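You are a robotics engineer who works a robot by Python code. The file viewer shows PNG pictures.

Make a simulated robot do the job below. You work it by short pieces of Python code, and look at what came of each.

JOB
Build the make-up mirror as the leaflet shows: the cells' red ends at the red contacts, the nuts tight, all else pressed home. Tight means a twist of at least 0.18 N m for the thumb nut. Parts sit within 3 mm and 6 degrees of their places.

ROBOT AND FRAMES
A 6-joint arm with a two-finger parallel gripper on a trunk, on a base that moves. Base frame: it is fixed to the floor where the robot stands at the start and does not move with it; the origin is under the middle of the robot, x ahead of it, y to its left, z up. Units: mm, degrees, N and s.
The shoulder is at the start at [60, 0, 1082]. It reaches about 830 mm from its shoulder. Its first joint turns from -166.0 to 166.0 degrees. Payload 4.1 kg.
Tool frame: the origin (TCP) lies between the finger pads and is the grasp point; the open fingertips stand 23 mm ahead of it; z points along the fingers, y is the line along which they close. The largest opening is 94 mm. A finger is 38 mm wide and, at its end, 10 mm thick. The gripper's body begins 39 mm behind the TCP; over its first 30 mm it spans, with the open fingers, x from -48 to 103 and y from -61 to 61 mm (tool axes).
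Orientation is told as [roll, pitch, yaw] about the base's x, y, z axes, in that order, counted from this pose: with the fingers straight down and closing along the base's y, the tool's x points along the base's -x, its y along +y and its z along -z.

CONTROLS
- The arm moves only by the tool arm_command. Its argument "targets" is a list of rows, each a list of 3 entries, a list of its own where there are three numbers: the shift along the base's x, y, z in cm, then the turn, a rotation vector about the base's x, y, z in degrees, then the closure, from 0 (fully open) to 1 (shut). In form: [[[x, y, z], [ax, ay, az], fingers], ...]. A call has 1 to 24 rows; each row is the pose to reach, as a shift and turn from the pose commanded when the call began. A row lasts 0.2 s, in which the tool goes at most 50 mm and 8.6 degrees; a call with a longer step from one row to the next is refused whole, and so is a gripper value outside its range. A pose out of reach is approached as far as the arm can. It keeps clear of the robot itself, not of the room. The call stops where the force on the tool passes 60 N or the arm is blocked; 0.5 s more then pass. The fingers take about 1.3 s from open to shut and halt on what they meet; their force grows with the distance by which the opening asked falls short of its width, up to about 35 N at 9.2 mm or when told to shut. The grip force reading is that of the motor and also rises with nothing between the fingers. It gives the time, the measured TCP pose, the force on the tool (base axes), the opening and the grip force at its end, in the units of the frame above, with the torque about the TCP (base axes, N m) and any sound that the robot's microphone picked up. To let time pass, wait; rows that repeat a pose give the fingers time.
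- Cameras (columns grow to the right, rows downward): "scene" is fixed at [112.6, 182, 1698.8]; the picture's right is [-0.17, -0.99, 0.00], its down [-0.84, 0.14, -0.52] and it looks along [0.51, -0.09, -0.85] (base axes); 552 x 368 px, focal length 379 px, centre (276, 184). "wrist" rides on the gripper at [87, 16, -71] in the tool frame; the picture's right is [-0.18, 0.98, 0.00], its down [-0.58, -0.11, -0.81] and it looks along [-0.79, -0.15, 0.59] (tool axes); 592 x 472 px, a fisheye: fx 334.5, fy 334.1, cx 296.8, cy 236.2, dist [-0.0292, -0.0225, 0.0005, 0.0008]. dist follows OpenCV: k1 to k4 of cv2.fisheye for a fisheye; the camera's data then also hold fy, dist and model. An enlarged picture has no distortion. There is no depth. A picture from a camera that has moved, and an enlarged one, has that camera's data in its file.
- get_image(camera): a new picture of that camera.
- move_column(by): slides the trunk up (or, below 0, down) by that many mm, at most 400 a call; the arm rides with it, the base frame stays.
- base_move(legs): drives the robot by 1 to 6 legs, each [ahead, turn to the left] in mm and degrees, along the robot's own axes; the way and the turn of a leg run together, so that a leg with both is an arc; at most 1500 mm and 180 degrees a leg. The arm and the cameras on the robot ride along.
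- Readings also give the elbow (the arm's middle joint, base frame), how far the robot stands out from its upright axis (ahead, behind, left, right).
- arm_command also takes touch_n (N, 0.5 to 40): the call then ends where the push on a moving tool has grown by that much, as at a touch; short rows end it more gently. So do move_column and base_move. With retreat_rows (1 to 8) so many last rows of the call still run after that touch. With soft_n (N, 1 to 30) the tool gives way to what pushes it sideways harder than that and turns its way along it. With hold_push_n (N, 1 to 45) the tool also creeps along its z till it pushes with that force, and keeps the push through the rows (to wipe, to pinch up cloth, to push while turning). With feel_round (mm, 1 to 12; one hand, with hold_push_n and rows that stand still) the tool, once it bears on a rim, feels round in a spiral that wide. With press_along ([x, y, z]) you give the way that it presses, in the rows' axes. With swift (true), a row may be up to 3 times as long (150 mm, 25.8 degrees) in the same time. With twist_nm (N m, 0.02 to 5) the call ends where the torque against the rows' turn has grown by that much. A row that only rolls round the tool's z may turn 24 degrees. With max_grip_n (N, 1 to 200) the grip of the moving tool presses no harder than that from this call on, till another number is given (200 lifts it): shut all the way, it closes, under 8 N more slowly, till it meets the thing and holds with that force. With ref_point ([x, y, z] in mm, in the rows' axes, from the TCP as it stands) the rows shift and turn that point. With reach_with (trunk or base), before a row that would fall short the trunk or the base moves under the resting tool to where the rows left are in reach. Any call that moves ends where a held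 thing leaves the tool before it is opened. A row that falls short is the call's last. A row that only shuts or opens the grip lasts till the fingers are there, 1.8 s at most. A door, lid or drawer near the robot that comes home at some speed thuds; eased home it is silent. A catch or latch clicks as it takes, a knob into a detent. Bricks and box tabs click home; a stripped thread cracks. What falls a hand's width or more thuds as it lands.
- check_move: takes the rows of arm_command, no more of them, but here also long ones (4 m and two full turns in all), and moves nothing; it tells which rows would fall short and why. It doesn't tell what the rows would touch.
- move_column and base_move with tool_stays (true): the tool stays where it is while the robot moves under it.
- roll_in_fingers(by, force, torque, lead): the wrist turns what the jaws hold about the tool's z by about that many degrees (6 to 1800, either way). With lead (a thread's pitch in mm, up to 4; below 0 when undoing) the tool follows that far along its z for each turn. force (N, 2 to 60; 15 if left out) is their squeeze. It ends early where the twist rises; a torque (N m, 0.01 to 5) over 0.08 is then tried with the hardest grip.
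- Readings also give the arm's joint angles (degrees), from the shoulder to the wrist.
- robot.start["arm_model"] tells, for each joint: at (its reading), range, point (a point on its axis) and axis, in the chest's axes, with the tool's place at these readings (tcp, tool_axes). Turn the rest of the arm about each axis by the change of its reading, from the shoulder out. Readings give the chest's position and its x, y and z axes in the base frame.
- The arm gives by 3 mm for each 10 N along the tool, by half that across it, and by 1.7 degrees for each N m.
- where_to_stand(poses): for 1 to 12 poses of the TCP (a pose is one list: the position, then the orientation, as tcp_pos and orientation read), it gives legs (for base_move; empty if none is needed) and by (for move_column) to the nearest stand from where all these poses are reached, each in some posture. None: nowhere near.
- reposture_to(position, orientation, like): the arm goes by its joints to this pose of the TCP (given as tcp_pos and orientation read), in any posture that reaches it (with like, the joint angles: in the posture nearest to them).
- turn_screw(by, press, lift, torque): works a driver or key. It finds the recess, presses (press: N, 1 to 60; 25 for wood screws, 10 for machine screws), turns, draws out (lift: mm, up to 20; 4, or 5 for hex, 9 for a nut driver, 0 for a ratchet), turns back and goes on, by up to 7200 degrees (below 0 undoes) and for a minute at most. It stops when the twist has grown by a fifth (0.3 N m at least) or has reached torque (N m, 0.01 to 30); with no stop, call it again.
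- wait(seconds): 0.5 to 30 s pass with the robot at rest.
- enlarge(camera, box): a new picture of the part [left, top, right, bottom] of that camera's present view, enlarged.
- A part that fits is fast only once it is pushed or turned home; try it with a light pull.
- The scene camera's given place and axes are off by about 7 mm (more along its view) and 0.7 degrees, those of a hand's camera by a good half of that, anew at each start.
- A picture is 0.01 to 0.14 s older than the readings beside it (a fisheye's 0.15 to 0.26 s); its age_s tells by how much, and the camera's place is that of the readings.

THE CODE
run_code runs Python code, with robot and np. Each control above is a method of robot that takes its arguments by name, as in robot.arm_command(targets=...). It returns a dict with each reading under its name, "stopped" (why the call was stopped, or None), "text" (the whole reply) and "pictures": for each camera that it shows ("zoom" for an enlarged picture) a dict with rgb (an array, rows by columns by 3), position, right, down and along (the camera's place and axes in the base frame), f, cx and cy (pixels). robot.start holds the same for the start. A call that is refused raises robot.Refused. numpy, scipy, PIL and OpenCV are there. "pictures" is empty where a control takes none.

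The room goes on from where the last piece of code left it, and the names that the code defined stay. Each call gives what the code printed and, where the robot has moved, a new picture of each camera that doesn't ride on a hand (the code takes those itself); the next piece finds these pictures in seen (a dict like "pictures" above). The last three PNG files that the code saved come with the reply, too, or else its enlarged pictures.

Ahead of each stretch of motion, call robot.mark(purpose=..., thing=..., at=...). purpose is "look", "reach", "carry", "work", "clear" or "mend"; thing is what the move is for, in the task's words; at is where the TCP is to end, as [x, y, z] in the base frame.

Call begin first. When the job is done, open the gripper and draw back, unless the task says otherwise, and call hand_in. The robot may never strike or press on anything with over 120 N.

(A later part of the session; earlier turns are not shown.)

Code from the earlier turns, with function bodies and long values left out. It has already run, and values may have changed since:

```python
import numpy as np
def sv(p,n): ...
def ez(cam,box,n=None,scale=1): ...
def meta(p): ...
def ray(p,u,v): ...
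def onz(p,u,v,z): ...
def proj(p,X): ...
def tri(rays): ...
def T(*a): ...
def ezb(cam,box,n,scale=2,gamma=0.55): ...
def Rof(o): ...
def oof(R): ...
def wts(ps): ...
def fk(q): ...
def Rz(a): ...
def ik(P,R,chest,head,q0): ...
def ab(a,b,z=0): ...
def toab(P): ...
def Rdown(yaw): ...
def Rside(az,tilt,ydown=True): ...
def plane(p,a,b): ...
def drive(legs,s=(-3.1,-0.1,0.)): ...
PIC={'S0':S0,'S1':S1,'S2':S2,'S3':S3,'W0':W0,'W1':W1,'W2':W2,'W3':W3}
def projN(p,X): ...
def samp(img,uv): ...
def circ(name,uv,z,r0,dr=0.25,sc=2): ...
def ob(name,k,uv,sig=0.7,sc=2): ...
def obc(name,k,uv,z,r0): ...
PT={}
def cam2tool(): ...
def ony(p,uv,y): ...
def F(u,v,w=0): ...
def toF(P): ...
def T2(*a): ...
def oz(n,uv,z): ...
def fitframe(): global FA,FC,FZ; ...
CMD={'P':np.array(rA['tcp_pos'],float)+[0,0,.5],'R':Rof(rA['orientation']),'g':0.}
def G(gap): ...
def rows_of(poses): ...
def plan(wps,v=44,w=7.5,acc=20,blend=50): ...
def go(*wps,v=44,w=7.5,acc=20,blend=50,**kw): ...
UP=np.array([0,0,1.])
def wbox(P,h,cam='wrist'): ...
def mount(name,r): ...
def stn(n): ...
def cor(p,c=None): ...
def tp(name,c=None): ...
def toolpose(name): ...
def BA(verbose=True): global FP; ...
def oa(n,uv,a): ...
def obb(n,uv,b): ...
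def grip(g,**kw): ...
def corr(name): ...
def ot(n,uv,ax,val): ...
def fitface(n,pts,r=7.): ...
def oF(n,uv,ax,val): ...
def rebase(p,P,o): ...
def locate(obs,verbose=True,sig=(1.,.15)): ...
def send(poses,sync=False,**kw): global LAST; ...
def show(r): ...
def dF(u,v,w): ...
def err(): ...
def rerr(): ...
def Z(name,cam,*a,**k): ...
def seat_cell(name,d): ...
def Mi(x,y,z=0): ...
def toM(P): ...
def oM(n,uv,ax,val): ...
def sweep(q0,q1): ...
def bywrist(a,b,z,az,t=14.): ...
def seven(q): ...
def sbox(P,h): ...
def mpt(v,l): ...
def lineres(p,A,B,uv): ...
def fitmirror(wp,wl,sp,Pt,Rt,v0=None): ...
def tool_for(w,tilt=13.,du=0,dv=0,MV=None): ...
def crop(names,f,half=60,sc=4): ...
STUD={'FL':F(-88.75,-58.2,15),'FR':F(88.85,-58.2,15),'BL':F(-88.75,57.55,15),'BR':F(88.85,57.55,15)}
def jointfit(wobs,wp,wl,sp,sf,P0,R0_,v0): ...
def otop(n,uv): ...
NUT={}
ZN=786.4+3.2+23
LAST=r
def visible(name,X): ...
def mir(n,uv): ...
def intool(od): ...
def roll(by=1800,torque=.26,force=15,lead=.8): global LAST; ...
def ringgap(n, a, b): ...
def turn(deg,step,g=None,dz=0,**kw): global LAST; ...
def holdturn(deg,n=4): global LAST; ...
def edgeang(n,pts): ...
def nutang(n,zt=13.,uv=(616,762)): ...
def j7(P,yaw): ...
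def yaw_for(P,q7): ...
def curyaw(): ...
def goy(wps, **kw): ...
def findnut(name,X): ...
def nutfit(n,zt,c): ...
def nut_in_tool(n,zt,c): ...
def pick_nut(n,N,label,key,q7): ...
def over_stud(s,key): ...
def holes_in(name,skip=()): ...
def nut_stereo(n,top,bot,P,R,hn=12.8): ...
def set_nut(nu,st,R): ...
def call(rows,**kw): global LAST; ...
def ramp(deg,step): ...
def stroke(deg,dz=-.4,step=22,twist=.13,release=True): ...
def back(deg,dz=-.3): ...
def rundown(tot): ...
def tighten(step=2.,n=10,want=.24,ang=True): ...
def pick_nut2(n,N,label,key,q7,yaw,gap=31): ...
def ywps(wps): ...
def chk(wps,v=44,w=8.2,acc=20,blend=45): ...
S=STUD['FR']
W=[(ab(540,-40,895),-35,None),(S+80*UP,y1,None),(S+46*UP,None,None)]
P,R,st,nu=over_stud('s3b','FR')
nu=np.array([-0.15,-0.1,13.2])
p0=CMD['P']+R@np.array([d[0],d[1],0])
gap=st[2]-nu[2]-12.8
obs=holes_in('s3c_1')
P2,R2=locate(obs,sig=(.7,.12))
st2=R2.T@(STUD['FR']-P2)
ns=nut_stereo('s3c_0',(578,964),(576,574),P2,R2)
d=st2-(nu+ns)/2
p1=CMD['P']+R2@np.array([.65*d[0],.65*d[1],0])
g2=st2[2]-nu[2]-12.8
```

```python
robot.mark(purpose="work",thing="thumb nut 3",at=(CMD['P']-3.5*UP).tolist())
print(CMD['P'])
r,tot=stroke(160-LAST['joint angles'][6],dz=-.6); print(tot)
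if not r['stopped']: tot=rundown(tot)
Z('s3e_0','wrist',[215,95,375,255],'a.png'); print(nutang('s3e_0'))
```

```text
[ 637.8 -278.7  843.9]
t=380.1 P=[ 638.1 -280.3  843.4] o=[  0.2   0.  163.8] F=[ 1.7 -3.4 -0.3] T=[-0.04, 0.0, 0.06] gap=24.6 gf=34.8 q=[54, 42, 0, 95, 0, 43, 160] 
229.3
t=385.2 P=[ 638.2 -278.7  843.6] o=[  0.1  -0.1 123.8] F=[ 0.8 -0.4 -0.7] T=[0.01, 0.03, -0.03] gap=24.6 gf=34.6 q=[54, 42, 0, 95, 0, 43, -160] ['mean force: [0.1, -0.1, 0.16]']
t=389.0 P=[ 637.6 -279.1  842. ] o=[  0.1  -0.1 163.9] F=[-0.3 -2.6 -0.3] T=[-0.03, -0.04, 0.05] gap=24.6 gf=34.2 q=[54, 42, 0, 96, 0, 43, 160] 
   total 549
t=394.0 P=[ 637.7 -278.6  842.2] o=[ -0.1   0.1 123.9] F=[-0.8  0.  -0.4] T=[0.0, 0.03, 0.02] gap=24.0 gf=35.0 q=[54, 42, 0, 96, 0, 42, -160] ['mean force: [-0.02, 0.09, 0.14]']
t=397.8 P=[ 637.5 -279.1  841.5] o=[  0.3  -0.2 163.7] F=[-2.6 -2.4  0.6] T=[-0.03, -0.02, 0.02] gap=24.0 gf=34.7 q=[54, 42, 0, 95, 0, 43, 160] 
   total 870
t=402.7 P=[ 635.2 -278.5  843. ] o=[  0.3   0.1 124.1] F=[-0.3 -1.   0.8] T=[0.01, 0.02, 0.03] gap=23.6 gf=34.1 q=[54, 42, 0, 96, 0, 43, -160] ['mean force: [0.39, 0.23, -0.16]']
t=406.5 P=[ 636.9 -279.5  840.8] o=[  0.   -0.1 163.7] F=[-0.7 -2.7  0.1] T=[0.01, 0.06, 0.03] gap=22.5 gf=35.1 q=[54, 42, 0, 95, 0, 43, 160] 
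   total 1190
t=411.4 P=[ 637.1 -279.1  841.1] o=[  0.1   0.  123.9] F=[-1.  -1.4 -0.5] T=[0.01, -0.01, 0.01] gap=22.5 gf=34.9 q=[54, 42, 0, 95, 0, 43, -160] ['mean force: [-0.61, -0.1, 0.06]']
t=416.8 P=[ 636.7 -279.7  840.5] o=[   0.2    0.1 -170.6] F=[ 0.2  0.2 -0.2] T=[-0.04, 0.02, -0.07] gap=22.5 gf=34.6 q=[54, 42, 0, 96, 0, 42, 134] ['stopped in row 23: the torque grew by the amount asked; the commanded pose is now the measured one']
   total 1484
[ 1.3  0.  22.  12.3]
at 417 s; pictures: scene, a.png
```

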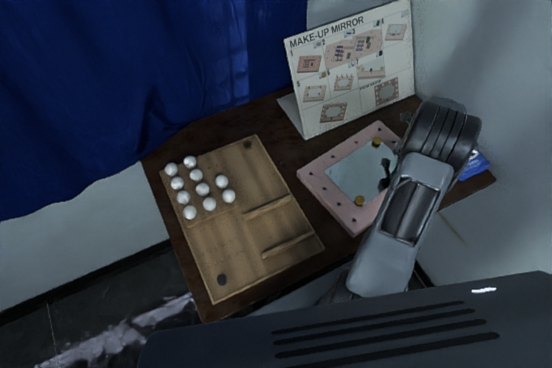

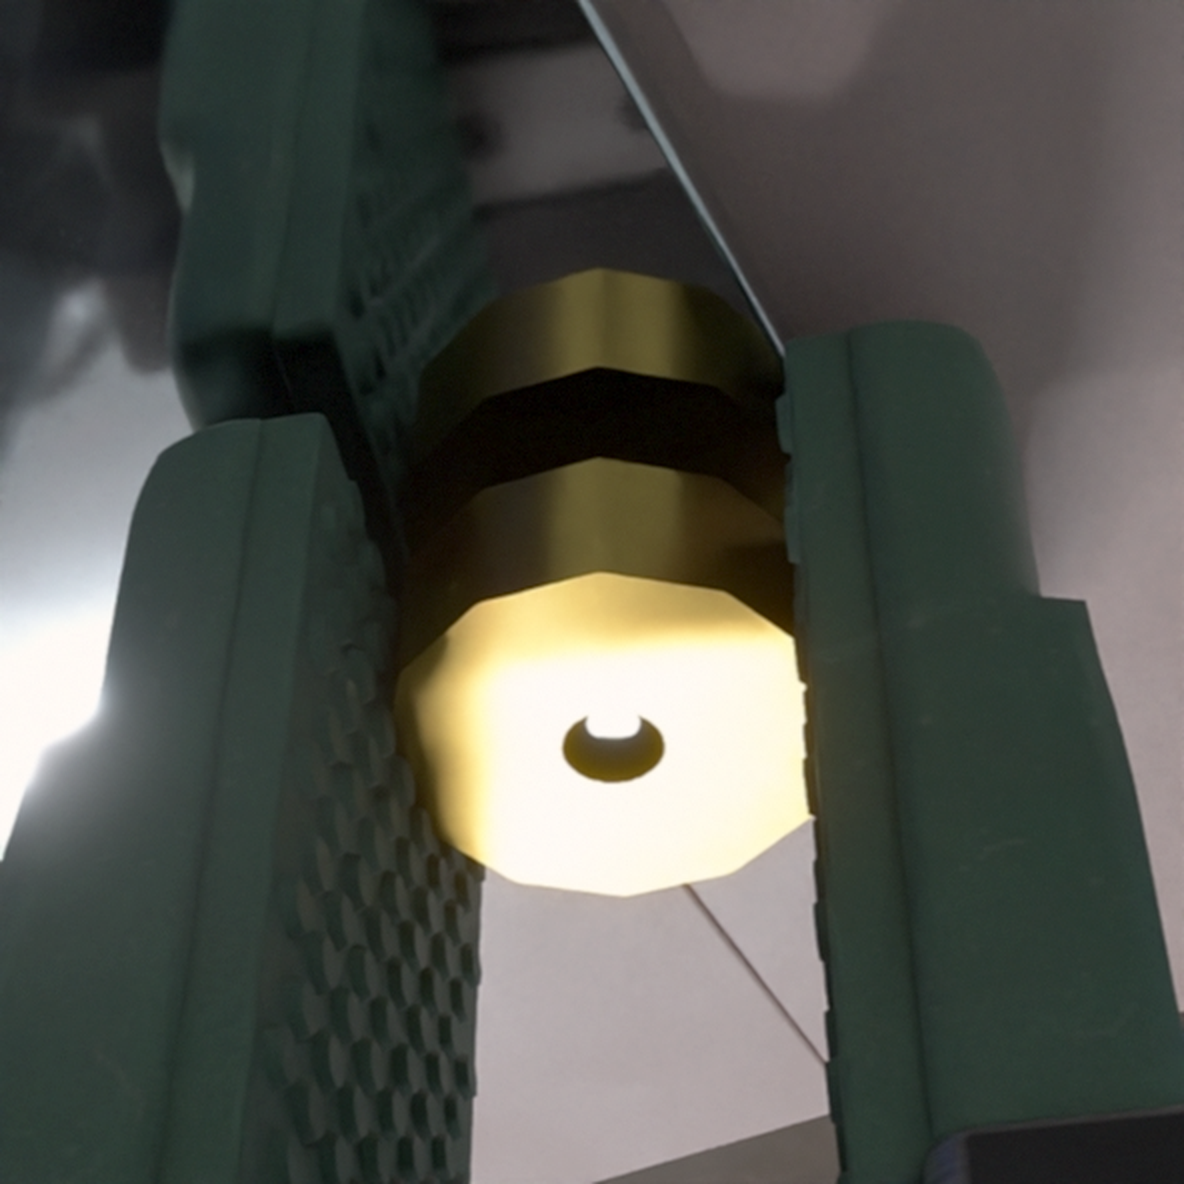

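```python
print('ring gap',ringgap('s3e_0',(600,457),(600,367)))
back(180,dz=0)
def tighten(deg,step,lim):
    a=list(np.arange(step,deg+.1,step)); rows=[[[0,0,0],[0,0,-x],1.] for x in a]
    q0=LAST['joint angles'][6]; r=call(rows,twist_nm=lim)
    if r['stopped']: CMD['R']=Rz(r['orientation'][2]-oof(CMD['R'])[2])@CMD['R']
    else: CMD['R']=Rz(-a[-1])@CMD['R']
    print('turned',r['joint angles'][6]-q0); return r
r=tighten(168,7,.36)
Z('s3f_0','wrist',[215,95,375,255],'a.png'); print(nutang('s3f_0'))
```

```text
ring gap 3.8224733169981846
t=420.5 P=[ 637.  -279.7  840.6] o=[-0.1  0.   9.6] F=[ 0.7 -0.9  0.1] T=[-0.02, 0.04, 0.04] gap=22.5 gf=34.8 q=[54, 42, 0, 96, 0, 42, -46] ['mean force: [-0.04, -0.29, -0.05]']
t=426.8 P=[ 637.4 -279.5  840.4] o=[   0.1    0.  -106.2] F=[-0.5  0.8  1. ] T=[0.05, -0.04, -0.13] gap=22.5 gf=34.9 q=[54, 42, 0, 95, 0, 43, 70] ['stopped in row 18: the torque grew by the amount asked; the commanded pose is now the measured one']
turned 115.6
[ 0.6  0.  21.7 12.2]
at 427 s; pictures: scene, a.png
```

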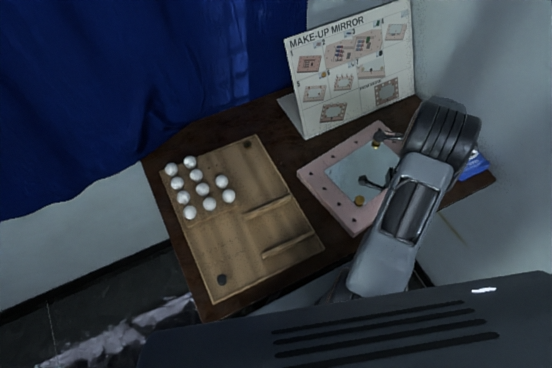

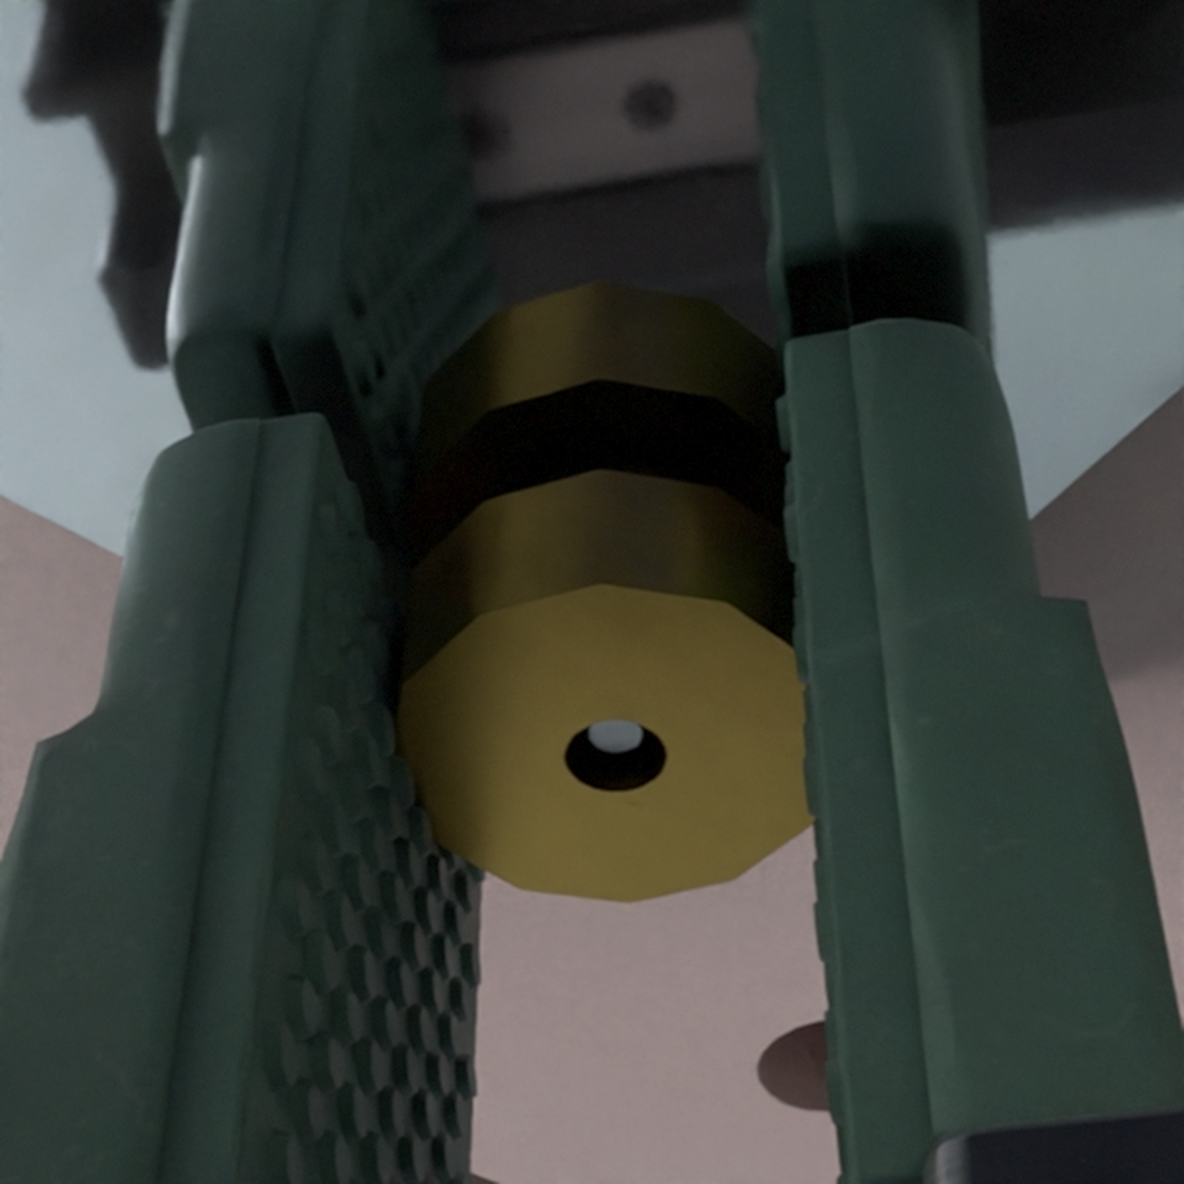

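```python
N=NUT['4']; H=np.r_[N[:2],ZN+17]
robot.mark(purpose="clear",thing="thumb nut 3",at=(CMD['P']+45*UP).tolist())
grip(G(33))
robot.mark(purpose="reach",thing="thumb nut 4",at=np.r_[N[:2],ZN].tolist())
p=CMD['P'].copy(); print(curyaw())
W=[(p+50*UP,None,None),(ab(660,-215,895),-32,None),(H+50*UP,16.9,None),(H,None,None)]
t=chk(W)
if 'every row' in t:
    goy(W,w=8.2,blend=45)
    Z('n4_0','wrist',[215,80,385,250],'a.png'); Z('n4_1','wrist',[60,0,540,280],'b.png')
```

```text
t=427.6 P=[ 637.3 -279.5  840.3] o=[   0.    0. -106.] F=[ 0.3 -0.2  0.2] T=[0.0, 0.02, 0.01] gap=32.7 gf=0.0 q=[54, 42, 0, 95, 0, 43, 70] ['mean force: [0.28, 0.0, -0.31]']
-106.2
19 every row is in reach
t=431.7 P=[812.1 148.7 829.7] o=[ 0.   0.  17.1] F=[-0.1  0.8 -0.4] T=[-0.04, 0.0, 0.02] gap=32.7 gf=0.1 q=[4, 59, 0, 65, 0, 56, -4]
at 432 s; pictures: scene, a.png, b.png
```

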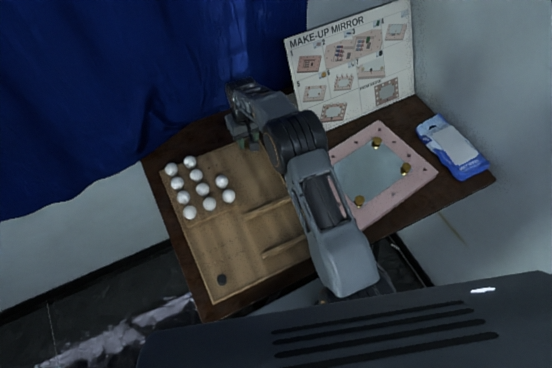

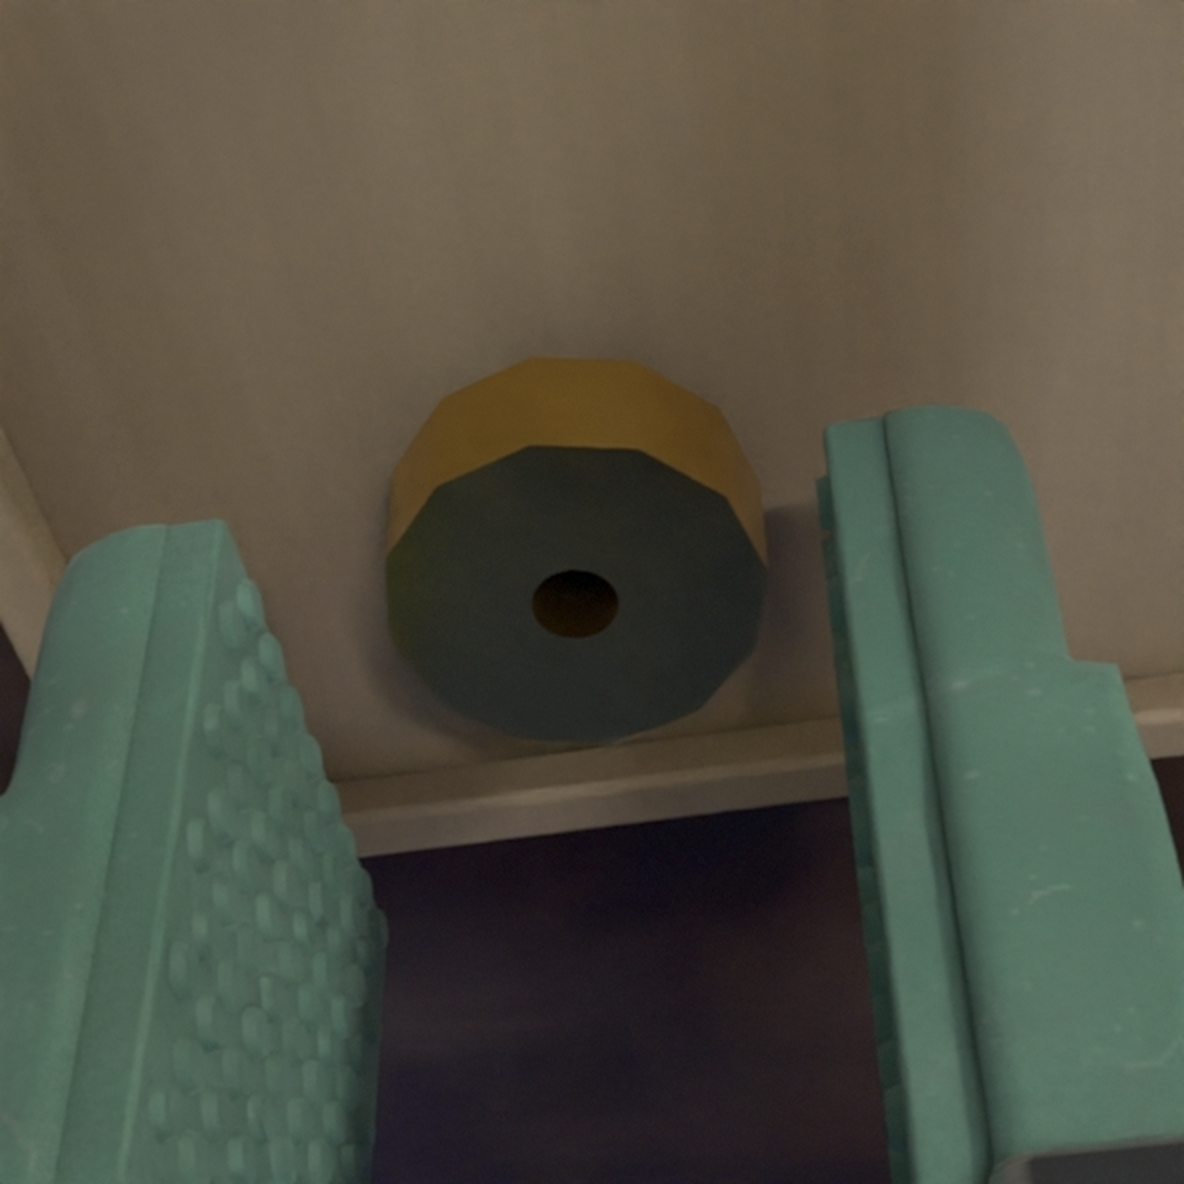

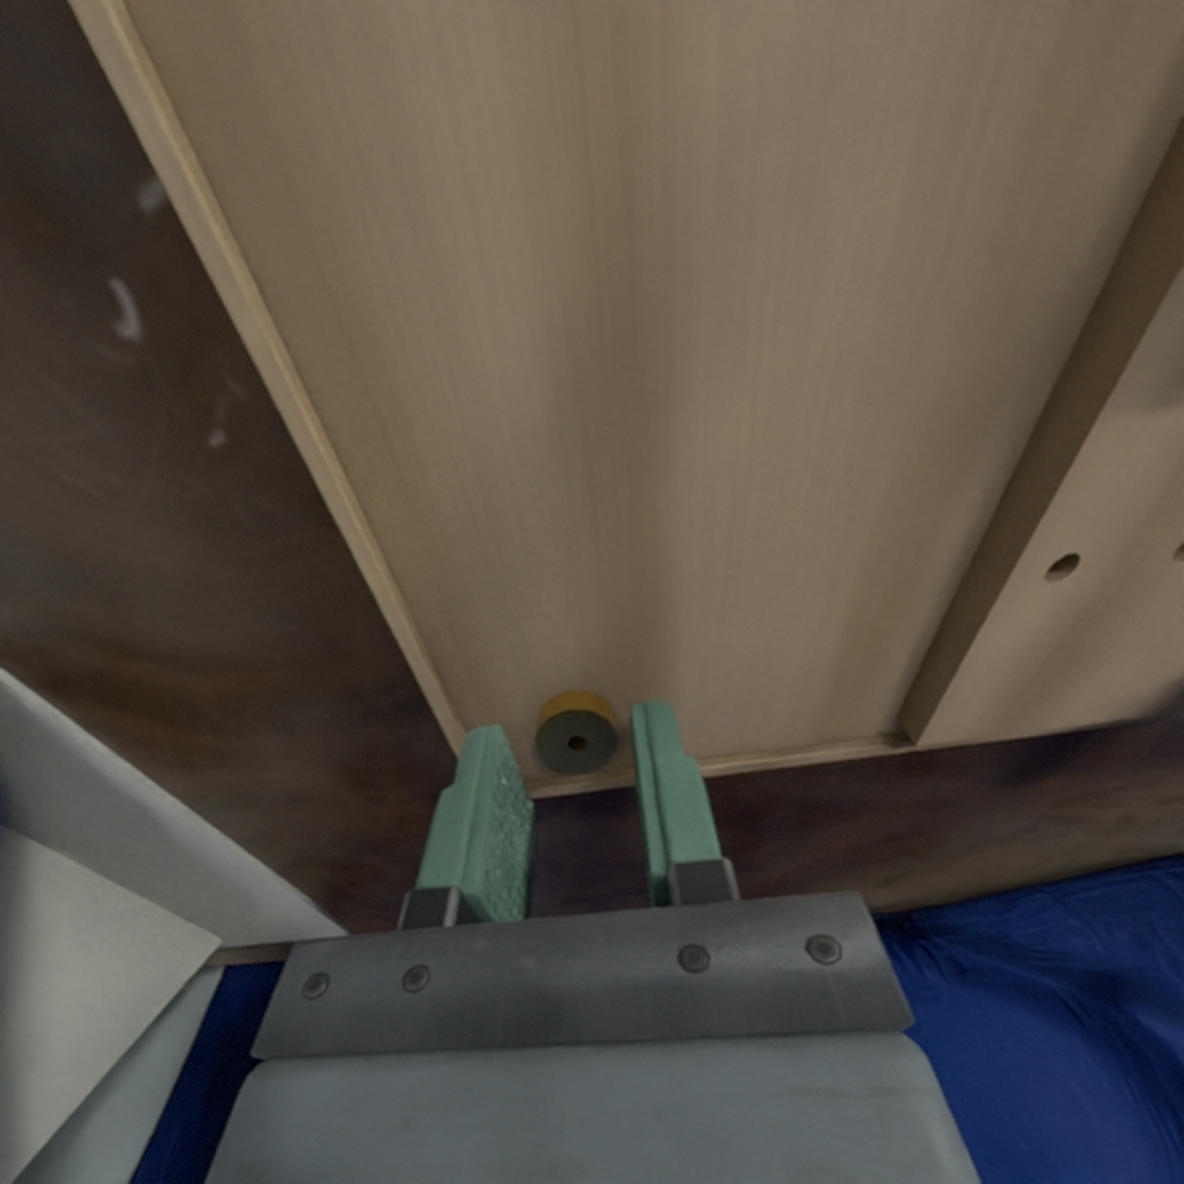

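```python
P,R=toolpose('n4_0'); c,X,rr=findnut('n4_0',NUT['4']); xn=R.T@(X-P); print(xn,rr)
e1=R.T@(oz('n4_0',(600,785),793)-P); e2=R.T@(oz('n4_0',(0,455),793)-P); e3=R.T@(oz('n4_0',(400,770),786)-P); print(e1,e2,e3)
print('hole',toab(oz('n4_1',(1063,567),799.5)))
def pick_nut3(n,N,label,key,q7):
    P,R=toolpose(n); c,X,rr=findnut(n,N); x=R.T@(X-P); a,b=nut_in_tool(n,x[2],x); print('by height',x,'by size',a)
    x=(x+a)/2
    p0=CMD['P']+R@(x-[0,0,13.85])
    r=go((p0,None),v=5,acc=5,touch_n=6)
    if r['stopped']: return False
    r=grip(1.0)
    if not 22<r['finger_gap']<26: return False
    S=STUD[key]; robot.mark(purpose="carry",thing=label,at=(S+20*UP).tolist())
    W=[(p0+75*UP,None,None),(S+80*UP,yaw_for(S,q7),None),(S+46*UP,None,None)]
    if 'every row' not in chk(W): return False
    goy(W,w=8.2,blend=45); return True
if xn[0]-e1[0]>21.5 and xn[1]-e2[1]>29:
    ok=pick_nut3('n4_0',NUT['4'],'thumb nut 4','BL',-158)
    if ok: P,R,st,nu=over_stud('s4','BL')
```

```text
[ 1.2  0.  31.9] 2.828557946862136
[-20.9  -2.1  37.4] [ 15.3 -34.6  37.4] [-23.3 -18.5  44.4]
hole [789.7  10.1 799.5]
by height [ 1.2  0.  31.9] by size [ 1. -0. 32.]
t=433.0 P=[811.  148.1 812.5] o=[ 0.  -0.1 17. ] F=[-0.3 -0.2  0.2] T=[-0.01, 0.01, 0.03] gap=32.7 gf=0.1 q=[4, 60, 0, 65, 0, 54, -4] 
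t=433.8 P=[811.  148.2 812.3] o=[ 0.  -0.1 17. ] F=[ 0.2 -0.9 -0.1] T=[-0.01, -0.02, 0.01] gap=22.8 gf=34.6 q=[4, 60, 0, 65, 0, 54, -4] ['mean force: [0.07, 0.3, 0.27]']
20 every row is in reach
t=438.3 P=[660.8 -69.  871.2] o=[ -0.2  -0.1 147.3] F=[-0.2 -0.1 -1. ] T=[0.0, -0.01, 0.03] gap=22.8 gf=35.1 q=[29, 30, 0, 111, 0, 39, -158] 
hB2 6.16 [ 2.1 -0.7] | 
st [-0.54, 0.17, 0.03, -0.01, -0.03, -0.03] res [-0.8, 0.2]
stud in tool [-0.45, 0.74, 46.2] px [587.9 632.9] nut by size [-0.44, -0.14, 13.43] by height [-0.88, -0.22, 13.85]
at 438 s; pictures: scene, a.png, b.png
```

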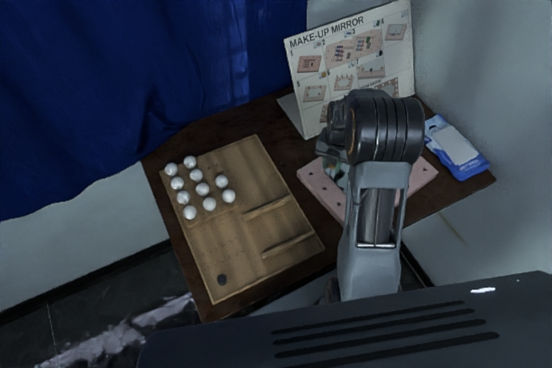

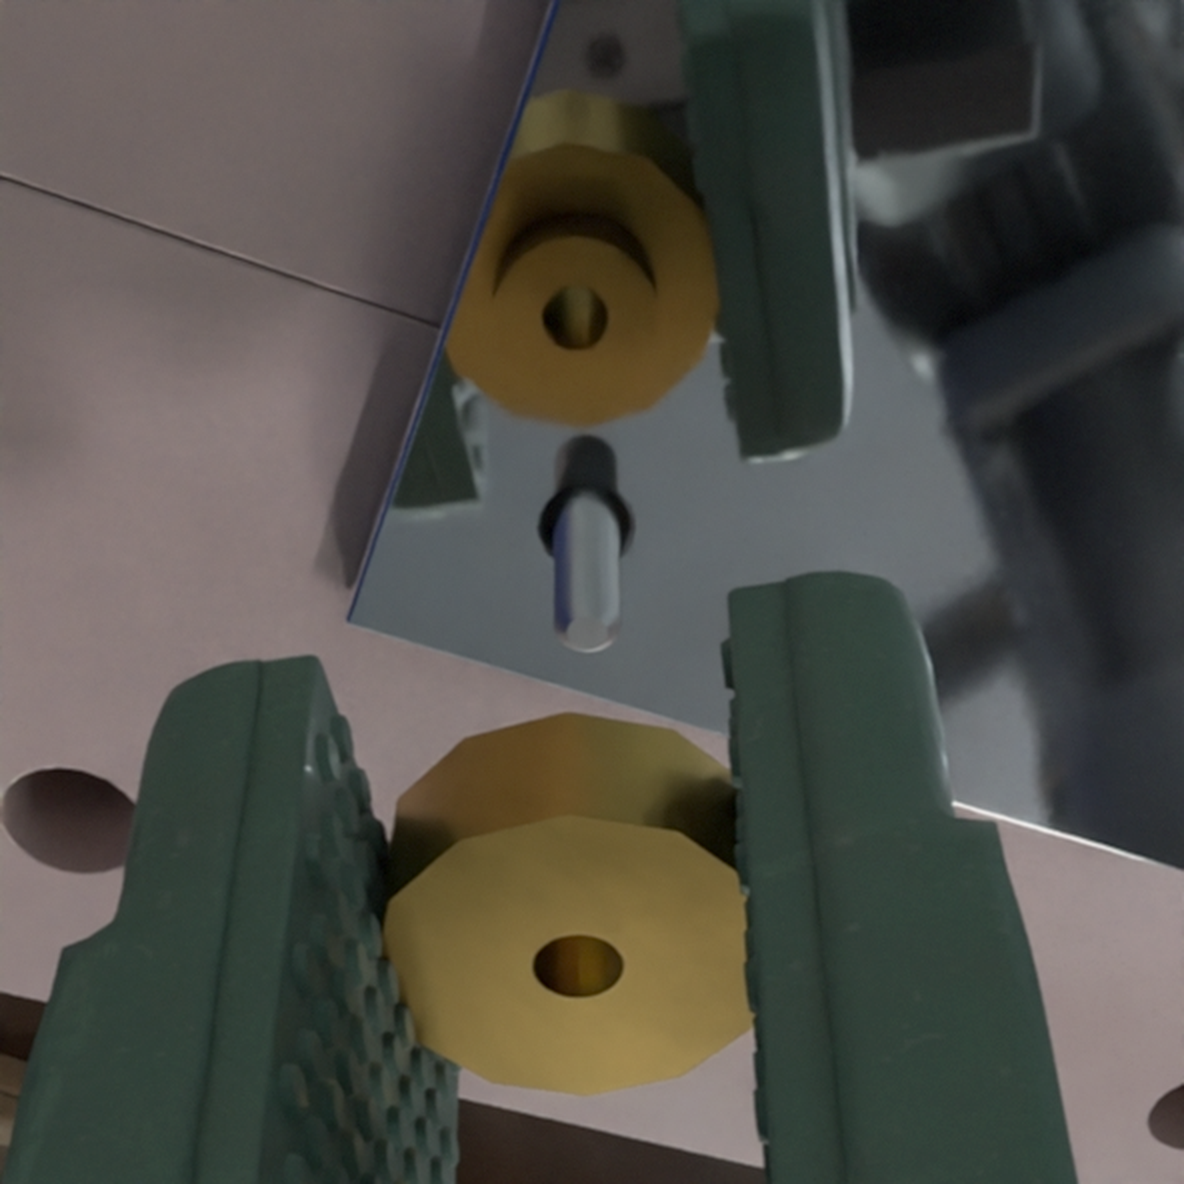

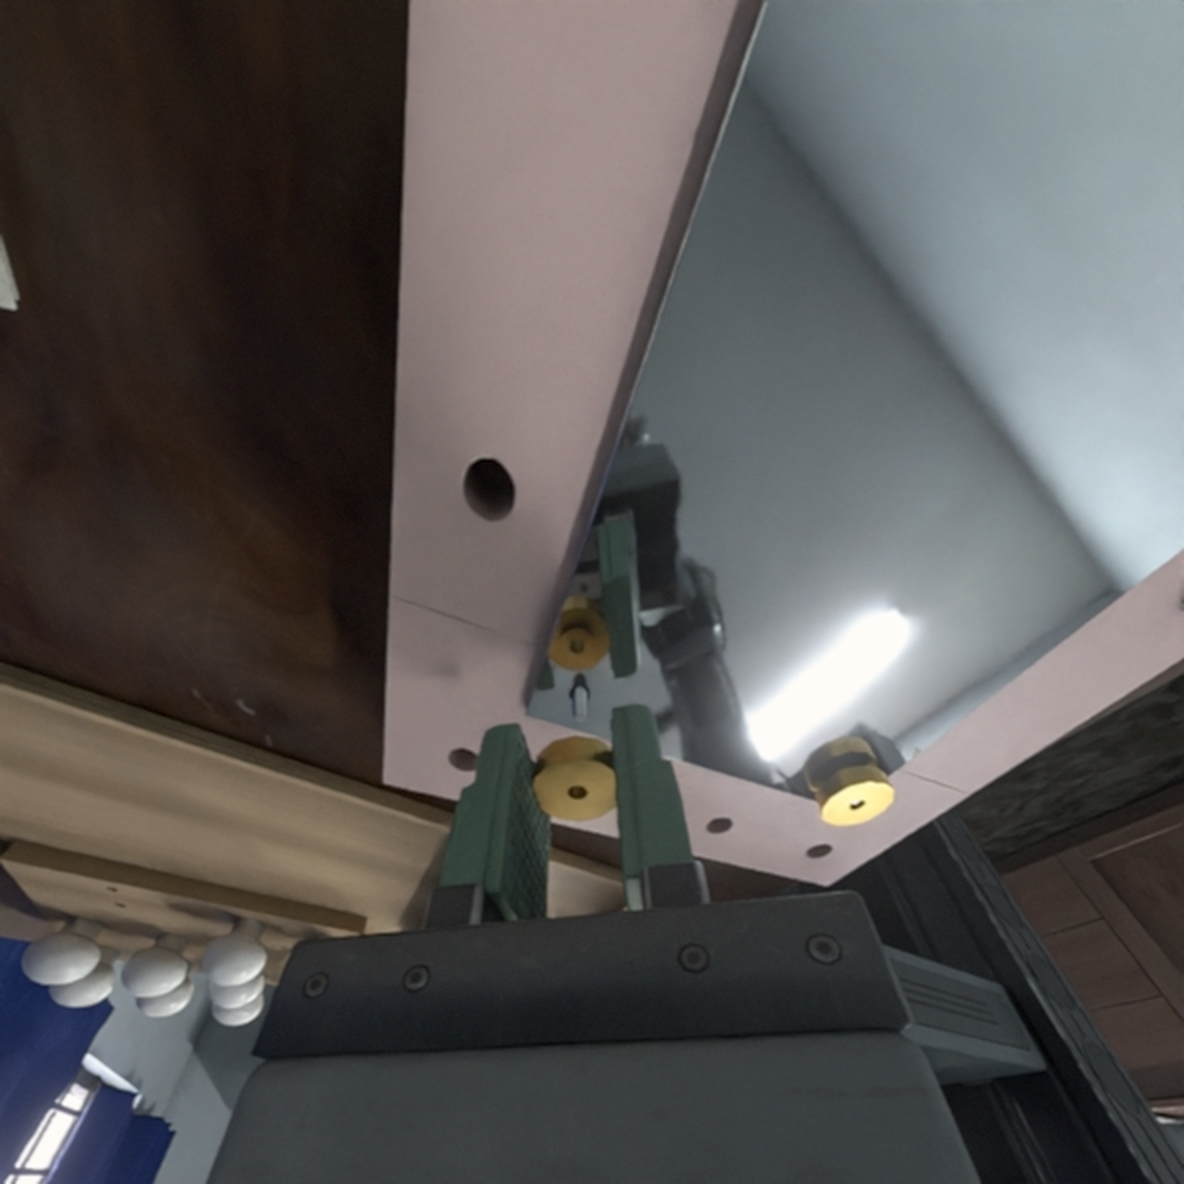

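```python
ns=nut_stereo('s4_0',(578,966),(575,318),P,R); print('stereo nut',ns.round(2).tolist())
nu=(np.array([-0.44,-0.14,13.43])+ns)/2
d=st-nu; p0=CMD['P']+R@np.array([d[0],d[1],0])*.8; gap=st[2]-nu[2]-12.8
go((p0-(gap-4)*UP,None),v=10,acc=9)
Z('s4c_0','wrist',[215,60,385,230],'a.png'); Z('s4c_1','wrist',[60,0,540,280])
def holes2(name,keys):
    p=cor(PIC[name]); out=[]
    for k in keys:
        X=PT[k]; c,rr=circ(name,projN(p,X)*2,FZ,6.1,dr=.1); print(k,round(rr,2),(c-projN(p,X)).round(1),end=' | ')
        if abs(rr-6.05)<.35: out.append((name,c*2,X))
    return out
obs=holes2('s4c_1',['hB2','hL2','hFL']); P2,R2=locate(obs,sig=(.7,.12)); st2=R2.T@(STUD['BL']-P2); print(st2.round(2).tolist(), nu)
d=st2-nu
if np.hypot(d[0],d[1])<1.2:
    p1=CMD['P']+R2@np.array([.65*d[0],.65*d[1],0]); g2=st2[2]-nu[2]-12.8
    r=go((p1-1.5*UP,None),(p1-(g2+13)*UP,None),v=2.0,acc=3,blend=.5,touch_n=4); print('slid',p1[2]-CMD['P'][2]-g2)
    Z('s4d_0','wrist',[215,95,375,255],'b.png')
```

```text
stereo nut [-0.37, -0.21, 13.41]
t=439.3 P=[661.4 -68.3 856.1] o=[ -0.1  -0.1 147.3] F=[0.1 0.5 0.1] T=[-0.04, 0.04, 0.0] gap=22.8 gf=34.8 q=[29, 32, 0, 111, 0, 37, -158] 
hB2 6.19 [1.3 0.7] | hL2 5.92 [-0.2  0.2] | hFL 6.11 [-0.3  0.3] | st [-0.23, -0.1, -0.24, 0.01, 0.01, -0.02] res [-0.6, -0.1, 0.3, -0.0, 0.4, -0.1]
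[-0.68, 0.39, 30.38] [-0.4 -0.2 13.4]
t=441.5 P=[661.6 -68.  843. ] o=[ -0.1  -0.1 147.3] F=[0.  0.  0.3] T=[0.0, 0.04, 0.01] gap=22.8 gf=35.3 q=[29, 33, 0, 111, 0, 36, -158] ["stopped in row 9: the force on the tool changed by as much as was asked; the commanded pose now lies on the row's line, as far along as the tool got"]
slid 8.252180399486303
at 441 s; pictures: scene, a.png, b.png
```

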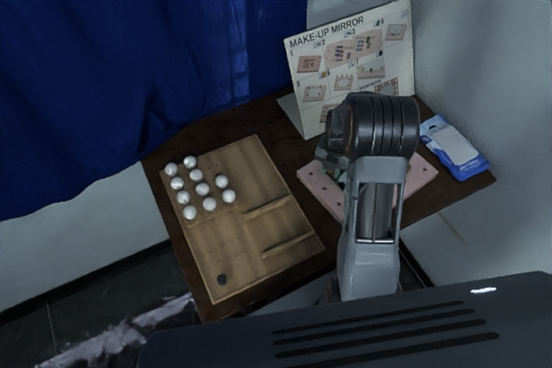

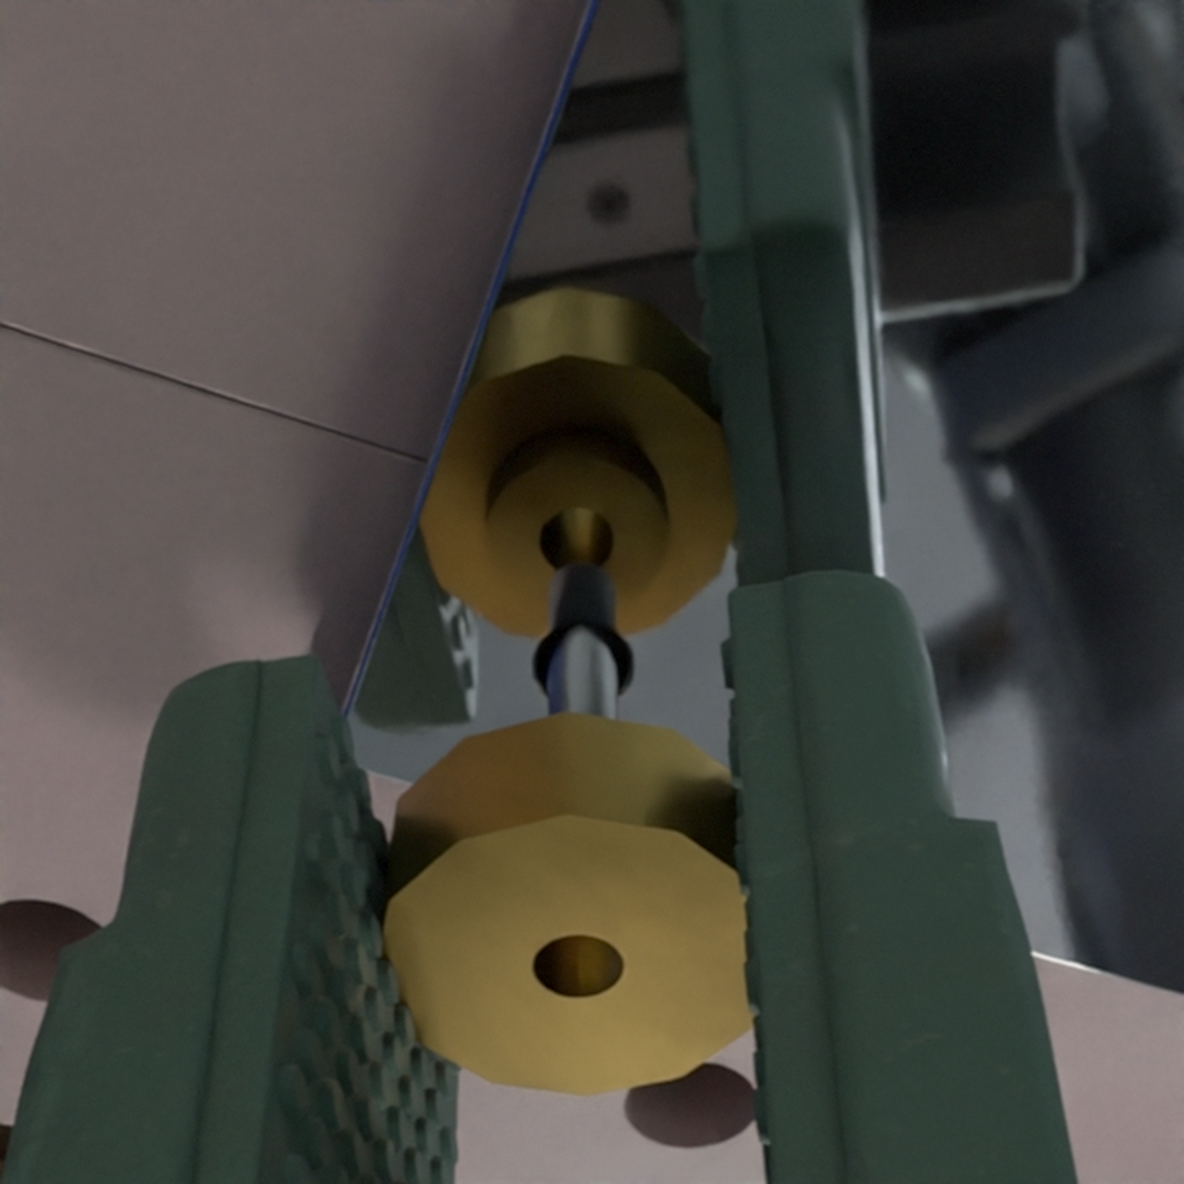

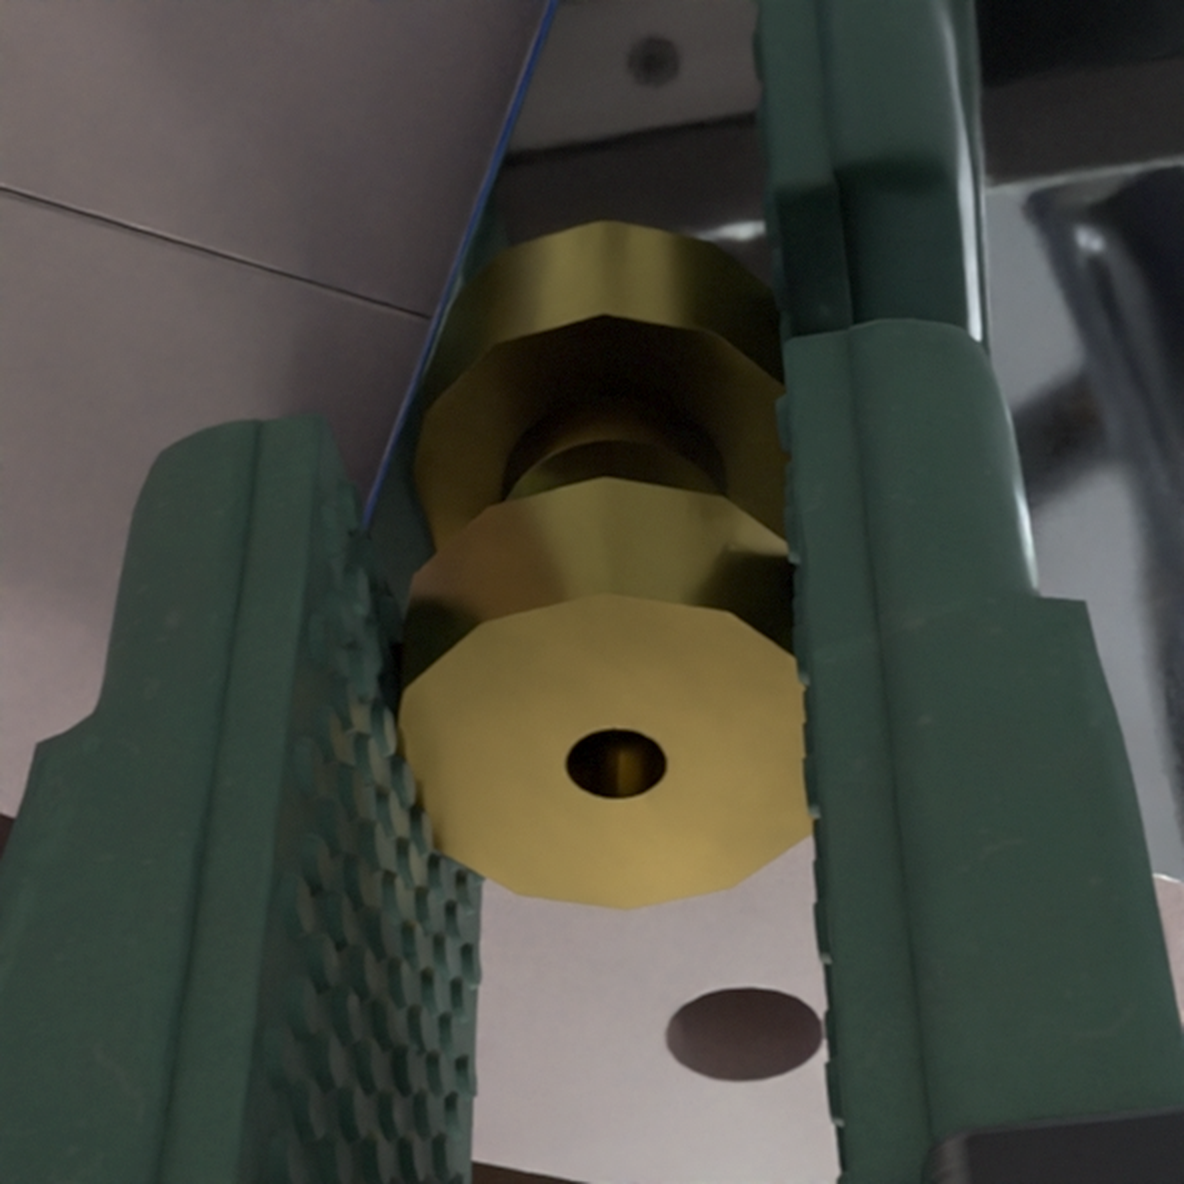

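```python
robot.mark(purpose="work",thing="thumb nut 4",at=(CMD['P']-3.0*UP).tolist())
r,tot=stroke(162-LAST['joint angles'][6],dz=-.4); print(tot)
for i in range(3):
    if r['stopped']: break
    back(LAST['joint angles'][6]+162)
    r,d=stroke(324,dz=-.3); tot+=d; print('  total',tot)
if not r['stopped']:
    back(LAST['joint angles'][6]+162)
    a=np.cumsum([10,21,22,22,22,22,20,18,16,14,13,12,11,11,10,10,10,10,10,10,10,10,6,4]); print(a[-1])
    q0=LAST['joint angles'][6]; r=call([[[0,0,-.02],[0,0,-float(x)],1.] for x in a],twist_nm=.36); tot+=r['joint angles'][6]-q0; print('total',tot)
    if r['stopped']: CMD['R']=Rz(r['orientation'][2]-oof(CMD['R'])[2])@CMD['R']; CMD['P']=(CMD['P']-.2*UP+np.array(r['tcp_pos']))/2
    else: CMD['R']=Rz(-a[-1])@CMD['R']; CMD['P']=CMD['P']-.2*UP
Z('s4e_0','wrist',[215,95,375,255],'a.png'); print(nutang('s4e_0'))
```

```text
t=445.2 P=[661.8 -68.9 843.1] o=[  -0.3    0.1 -173. ] F=[-0.5  2.4  0.2] T=[0.04, 0.01, 0.03] gap=22.8 gf=35.0 q=[29, 33, 0, 111, 0, 35, 162] 
320.3
t=450.4 P=[661.9 -69.3 843. ] o=[ -0.2  -0.3 150.7] F=[1.6 2.  0.5] T=[0.03, 0.03, -0.01] gap=23.6 gf=35.4 q=[29, 34, 0, 111, 1, 36, -162] ['mean force: [0.36, 0.69, -0.03]']
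t=454.2 P=[661.3 -68.2 842.8] o=[  -0.1   -0.2 -173.4] F=[1.  4.1 0.8] T=[0.04, 0.06, 0.02] gap=22.8 gf=35.1 q=[29, 34, 0, 111, 0, 36, 162] 
  total 644.7
t=459.3 P=[660.9 -68.3 842.9] o=[ -0.2  -0.2 150.9] F=[ 0.5  0.4 -0.3] T=[0.02, 0.0, -0.01] gap=23.7 gf=35.0 q=[29, 34, 0, 111, 0, 35, -162] ['mean force: [-0.1, 0.33, 0.02]']
t=463.1 P=[660.8 -68.4 842.8] o=[  -0.2   -0.1 -173.3] F=[ 0.5  3.4 -0.8] T=[0.0, -0.05, 0.03] gap=22.7 gf=35.0 q=[29, 34, 0, 111, 0, 35, 162] 
  total 969.1
t=468.3 P=[660.9 -68.6 842.9] o=[ -0.3  -0.1 151.1] F=[ 1.3  2.  -0.8] T=[-0.06, 0.02, -0.04] gap=24.0 gf=35.0 q=[29, 34, 0, 111, 1, 35, -163] ['mean force: [0.46, 0.68, 0.13]']
t=472.6 P=[661.3 -68.9 840.5] o=[  -0.3    0.  -173.1] F=[0.  0.1 0.3] T=[0.04, -0.01, -0.04] gap=22.9 gf=35.3 q=[29, 34, 0, 111, 0, 35, 162] 
  total 1293.8
t=478.2 P=[661.1 -68.8 842.3] o=[ -0.3  -0.1 150.9] F=[ 0.2  1.2 -1.5] T=[0.02, -0.01, -0.03] gap=23.7 gf=34.9 q=[29, 34, 0, 111, 1, 35, -162] ['mean force: [0.17, 0.96, 0.14]']
324
t=486.0 P=[661.2 -68.9 841.2] o=[  -0.1   -0.1 -172.7] F=[ 0.5 -0.5 -1. ] T=[-0.03, -0.01, 0.1] gap=22.6 gf=34.8 q=[29, 34, 0, 111, 0, 35, 162] 
total 1617.8
[ 1.2  0.1 21.5 12.2]
at 486 s; pictures: scene, a.png
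```

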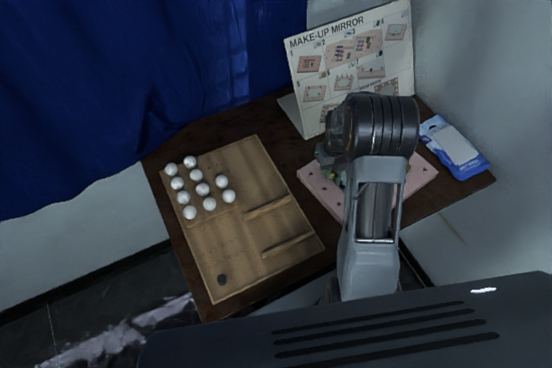

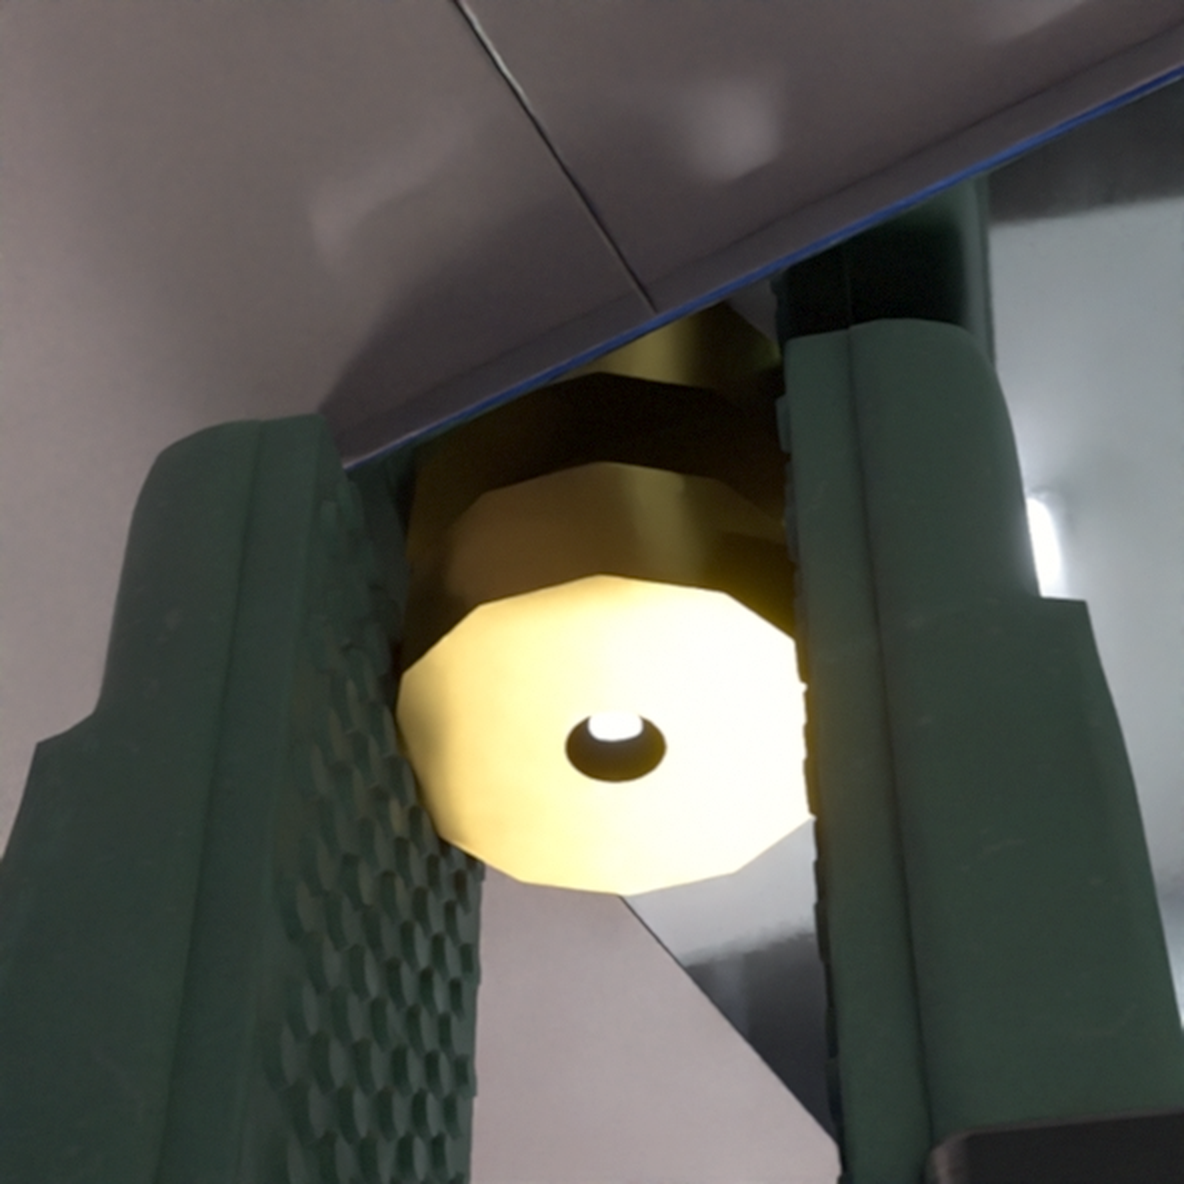

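```python
print('ring gap',ringgap('s4e_0',(601,462),(601,373)))
back(180,dz=0)
r=tighten(161,7,.36)
Z('s4f_0','wrist',[215,95,375,255],'a.png'); print(nutang('s4f_0'))
```

```text
ring gap 3.7836202743294507
t=489.8 P=[661.4 -69.3 840.9] o=[ 0.1 -0.1  7.1] F=[-0.5  0.4  0. ] T=[0.05, -0.01, 0.0] gap=22.6 gf=35.0 q=[29, 34, 0, 111, 0, 35, -18] ['mean force: [-0.01, 0.21, 0.26]']
t=490.9 P=[661.4 -69.4 840.8] o=[ 0.2  0.  -4.5] F=[1.1 0.3 0.2] T=[-0.02, 0.0, -0.13] gap=22.6 gf=34.3 q=[29, 34, 0, 111, 0, 35, -7] ['stopped in row 3: the torque grew by the amount asked; the commanded pose is now the measured one']
turned 11.6
[ 1.  -0.  23.4 12.2]
at 491 s; pictures: scene, a.png
```

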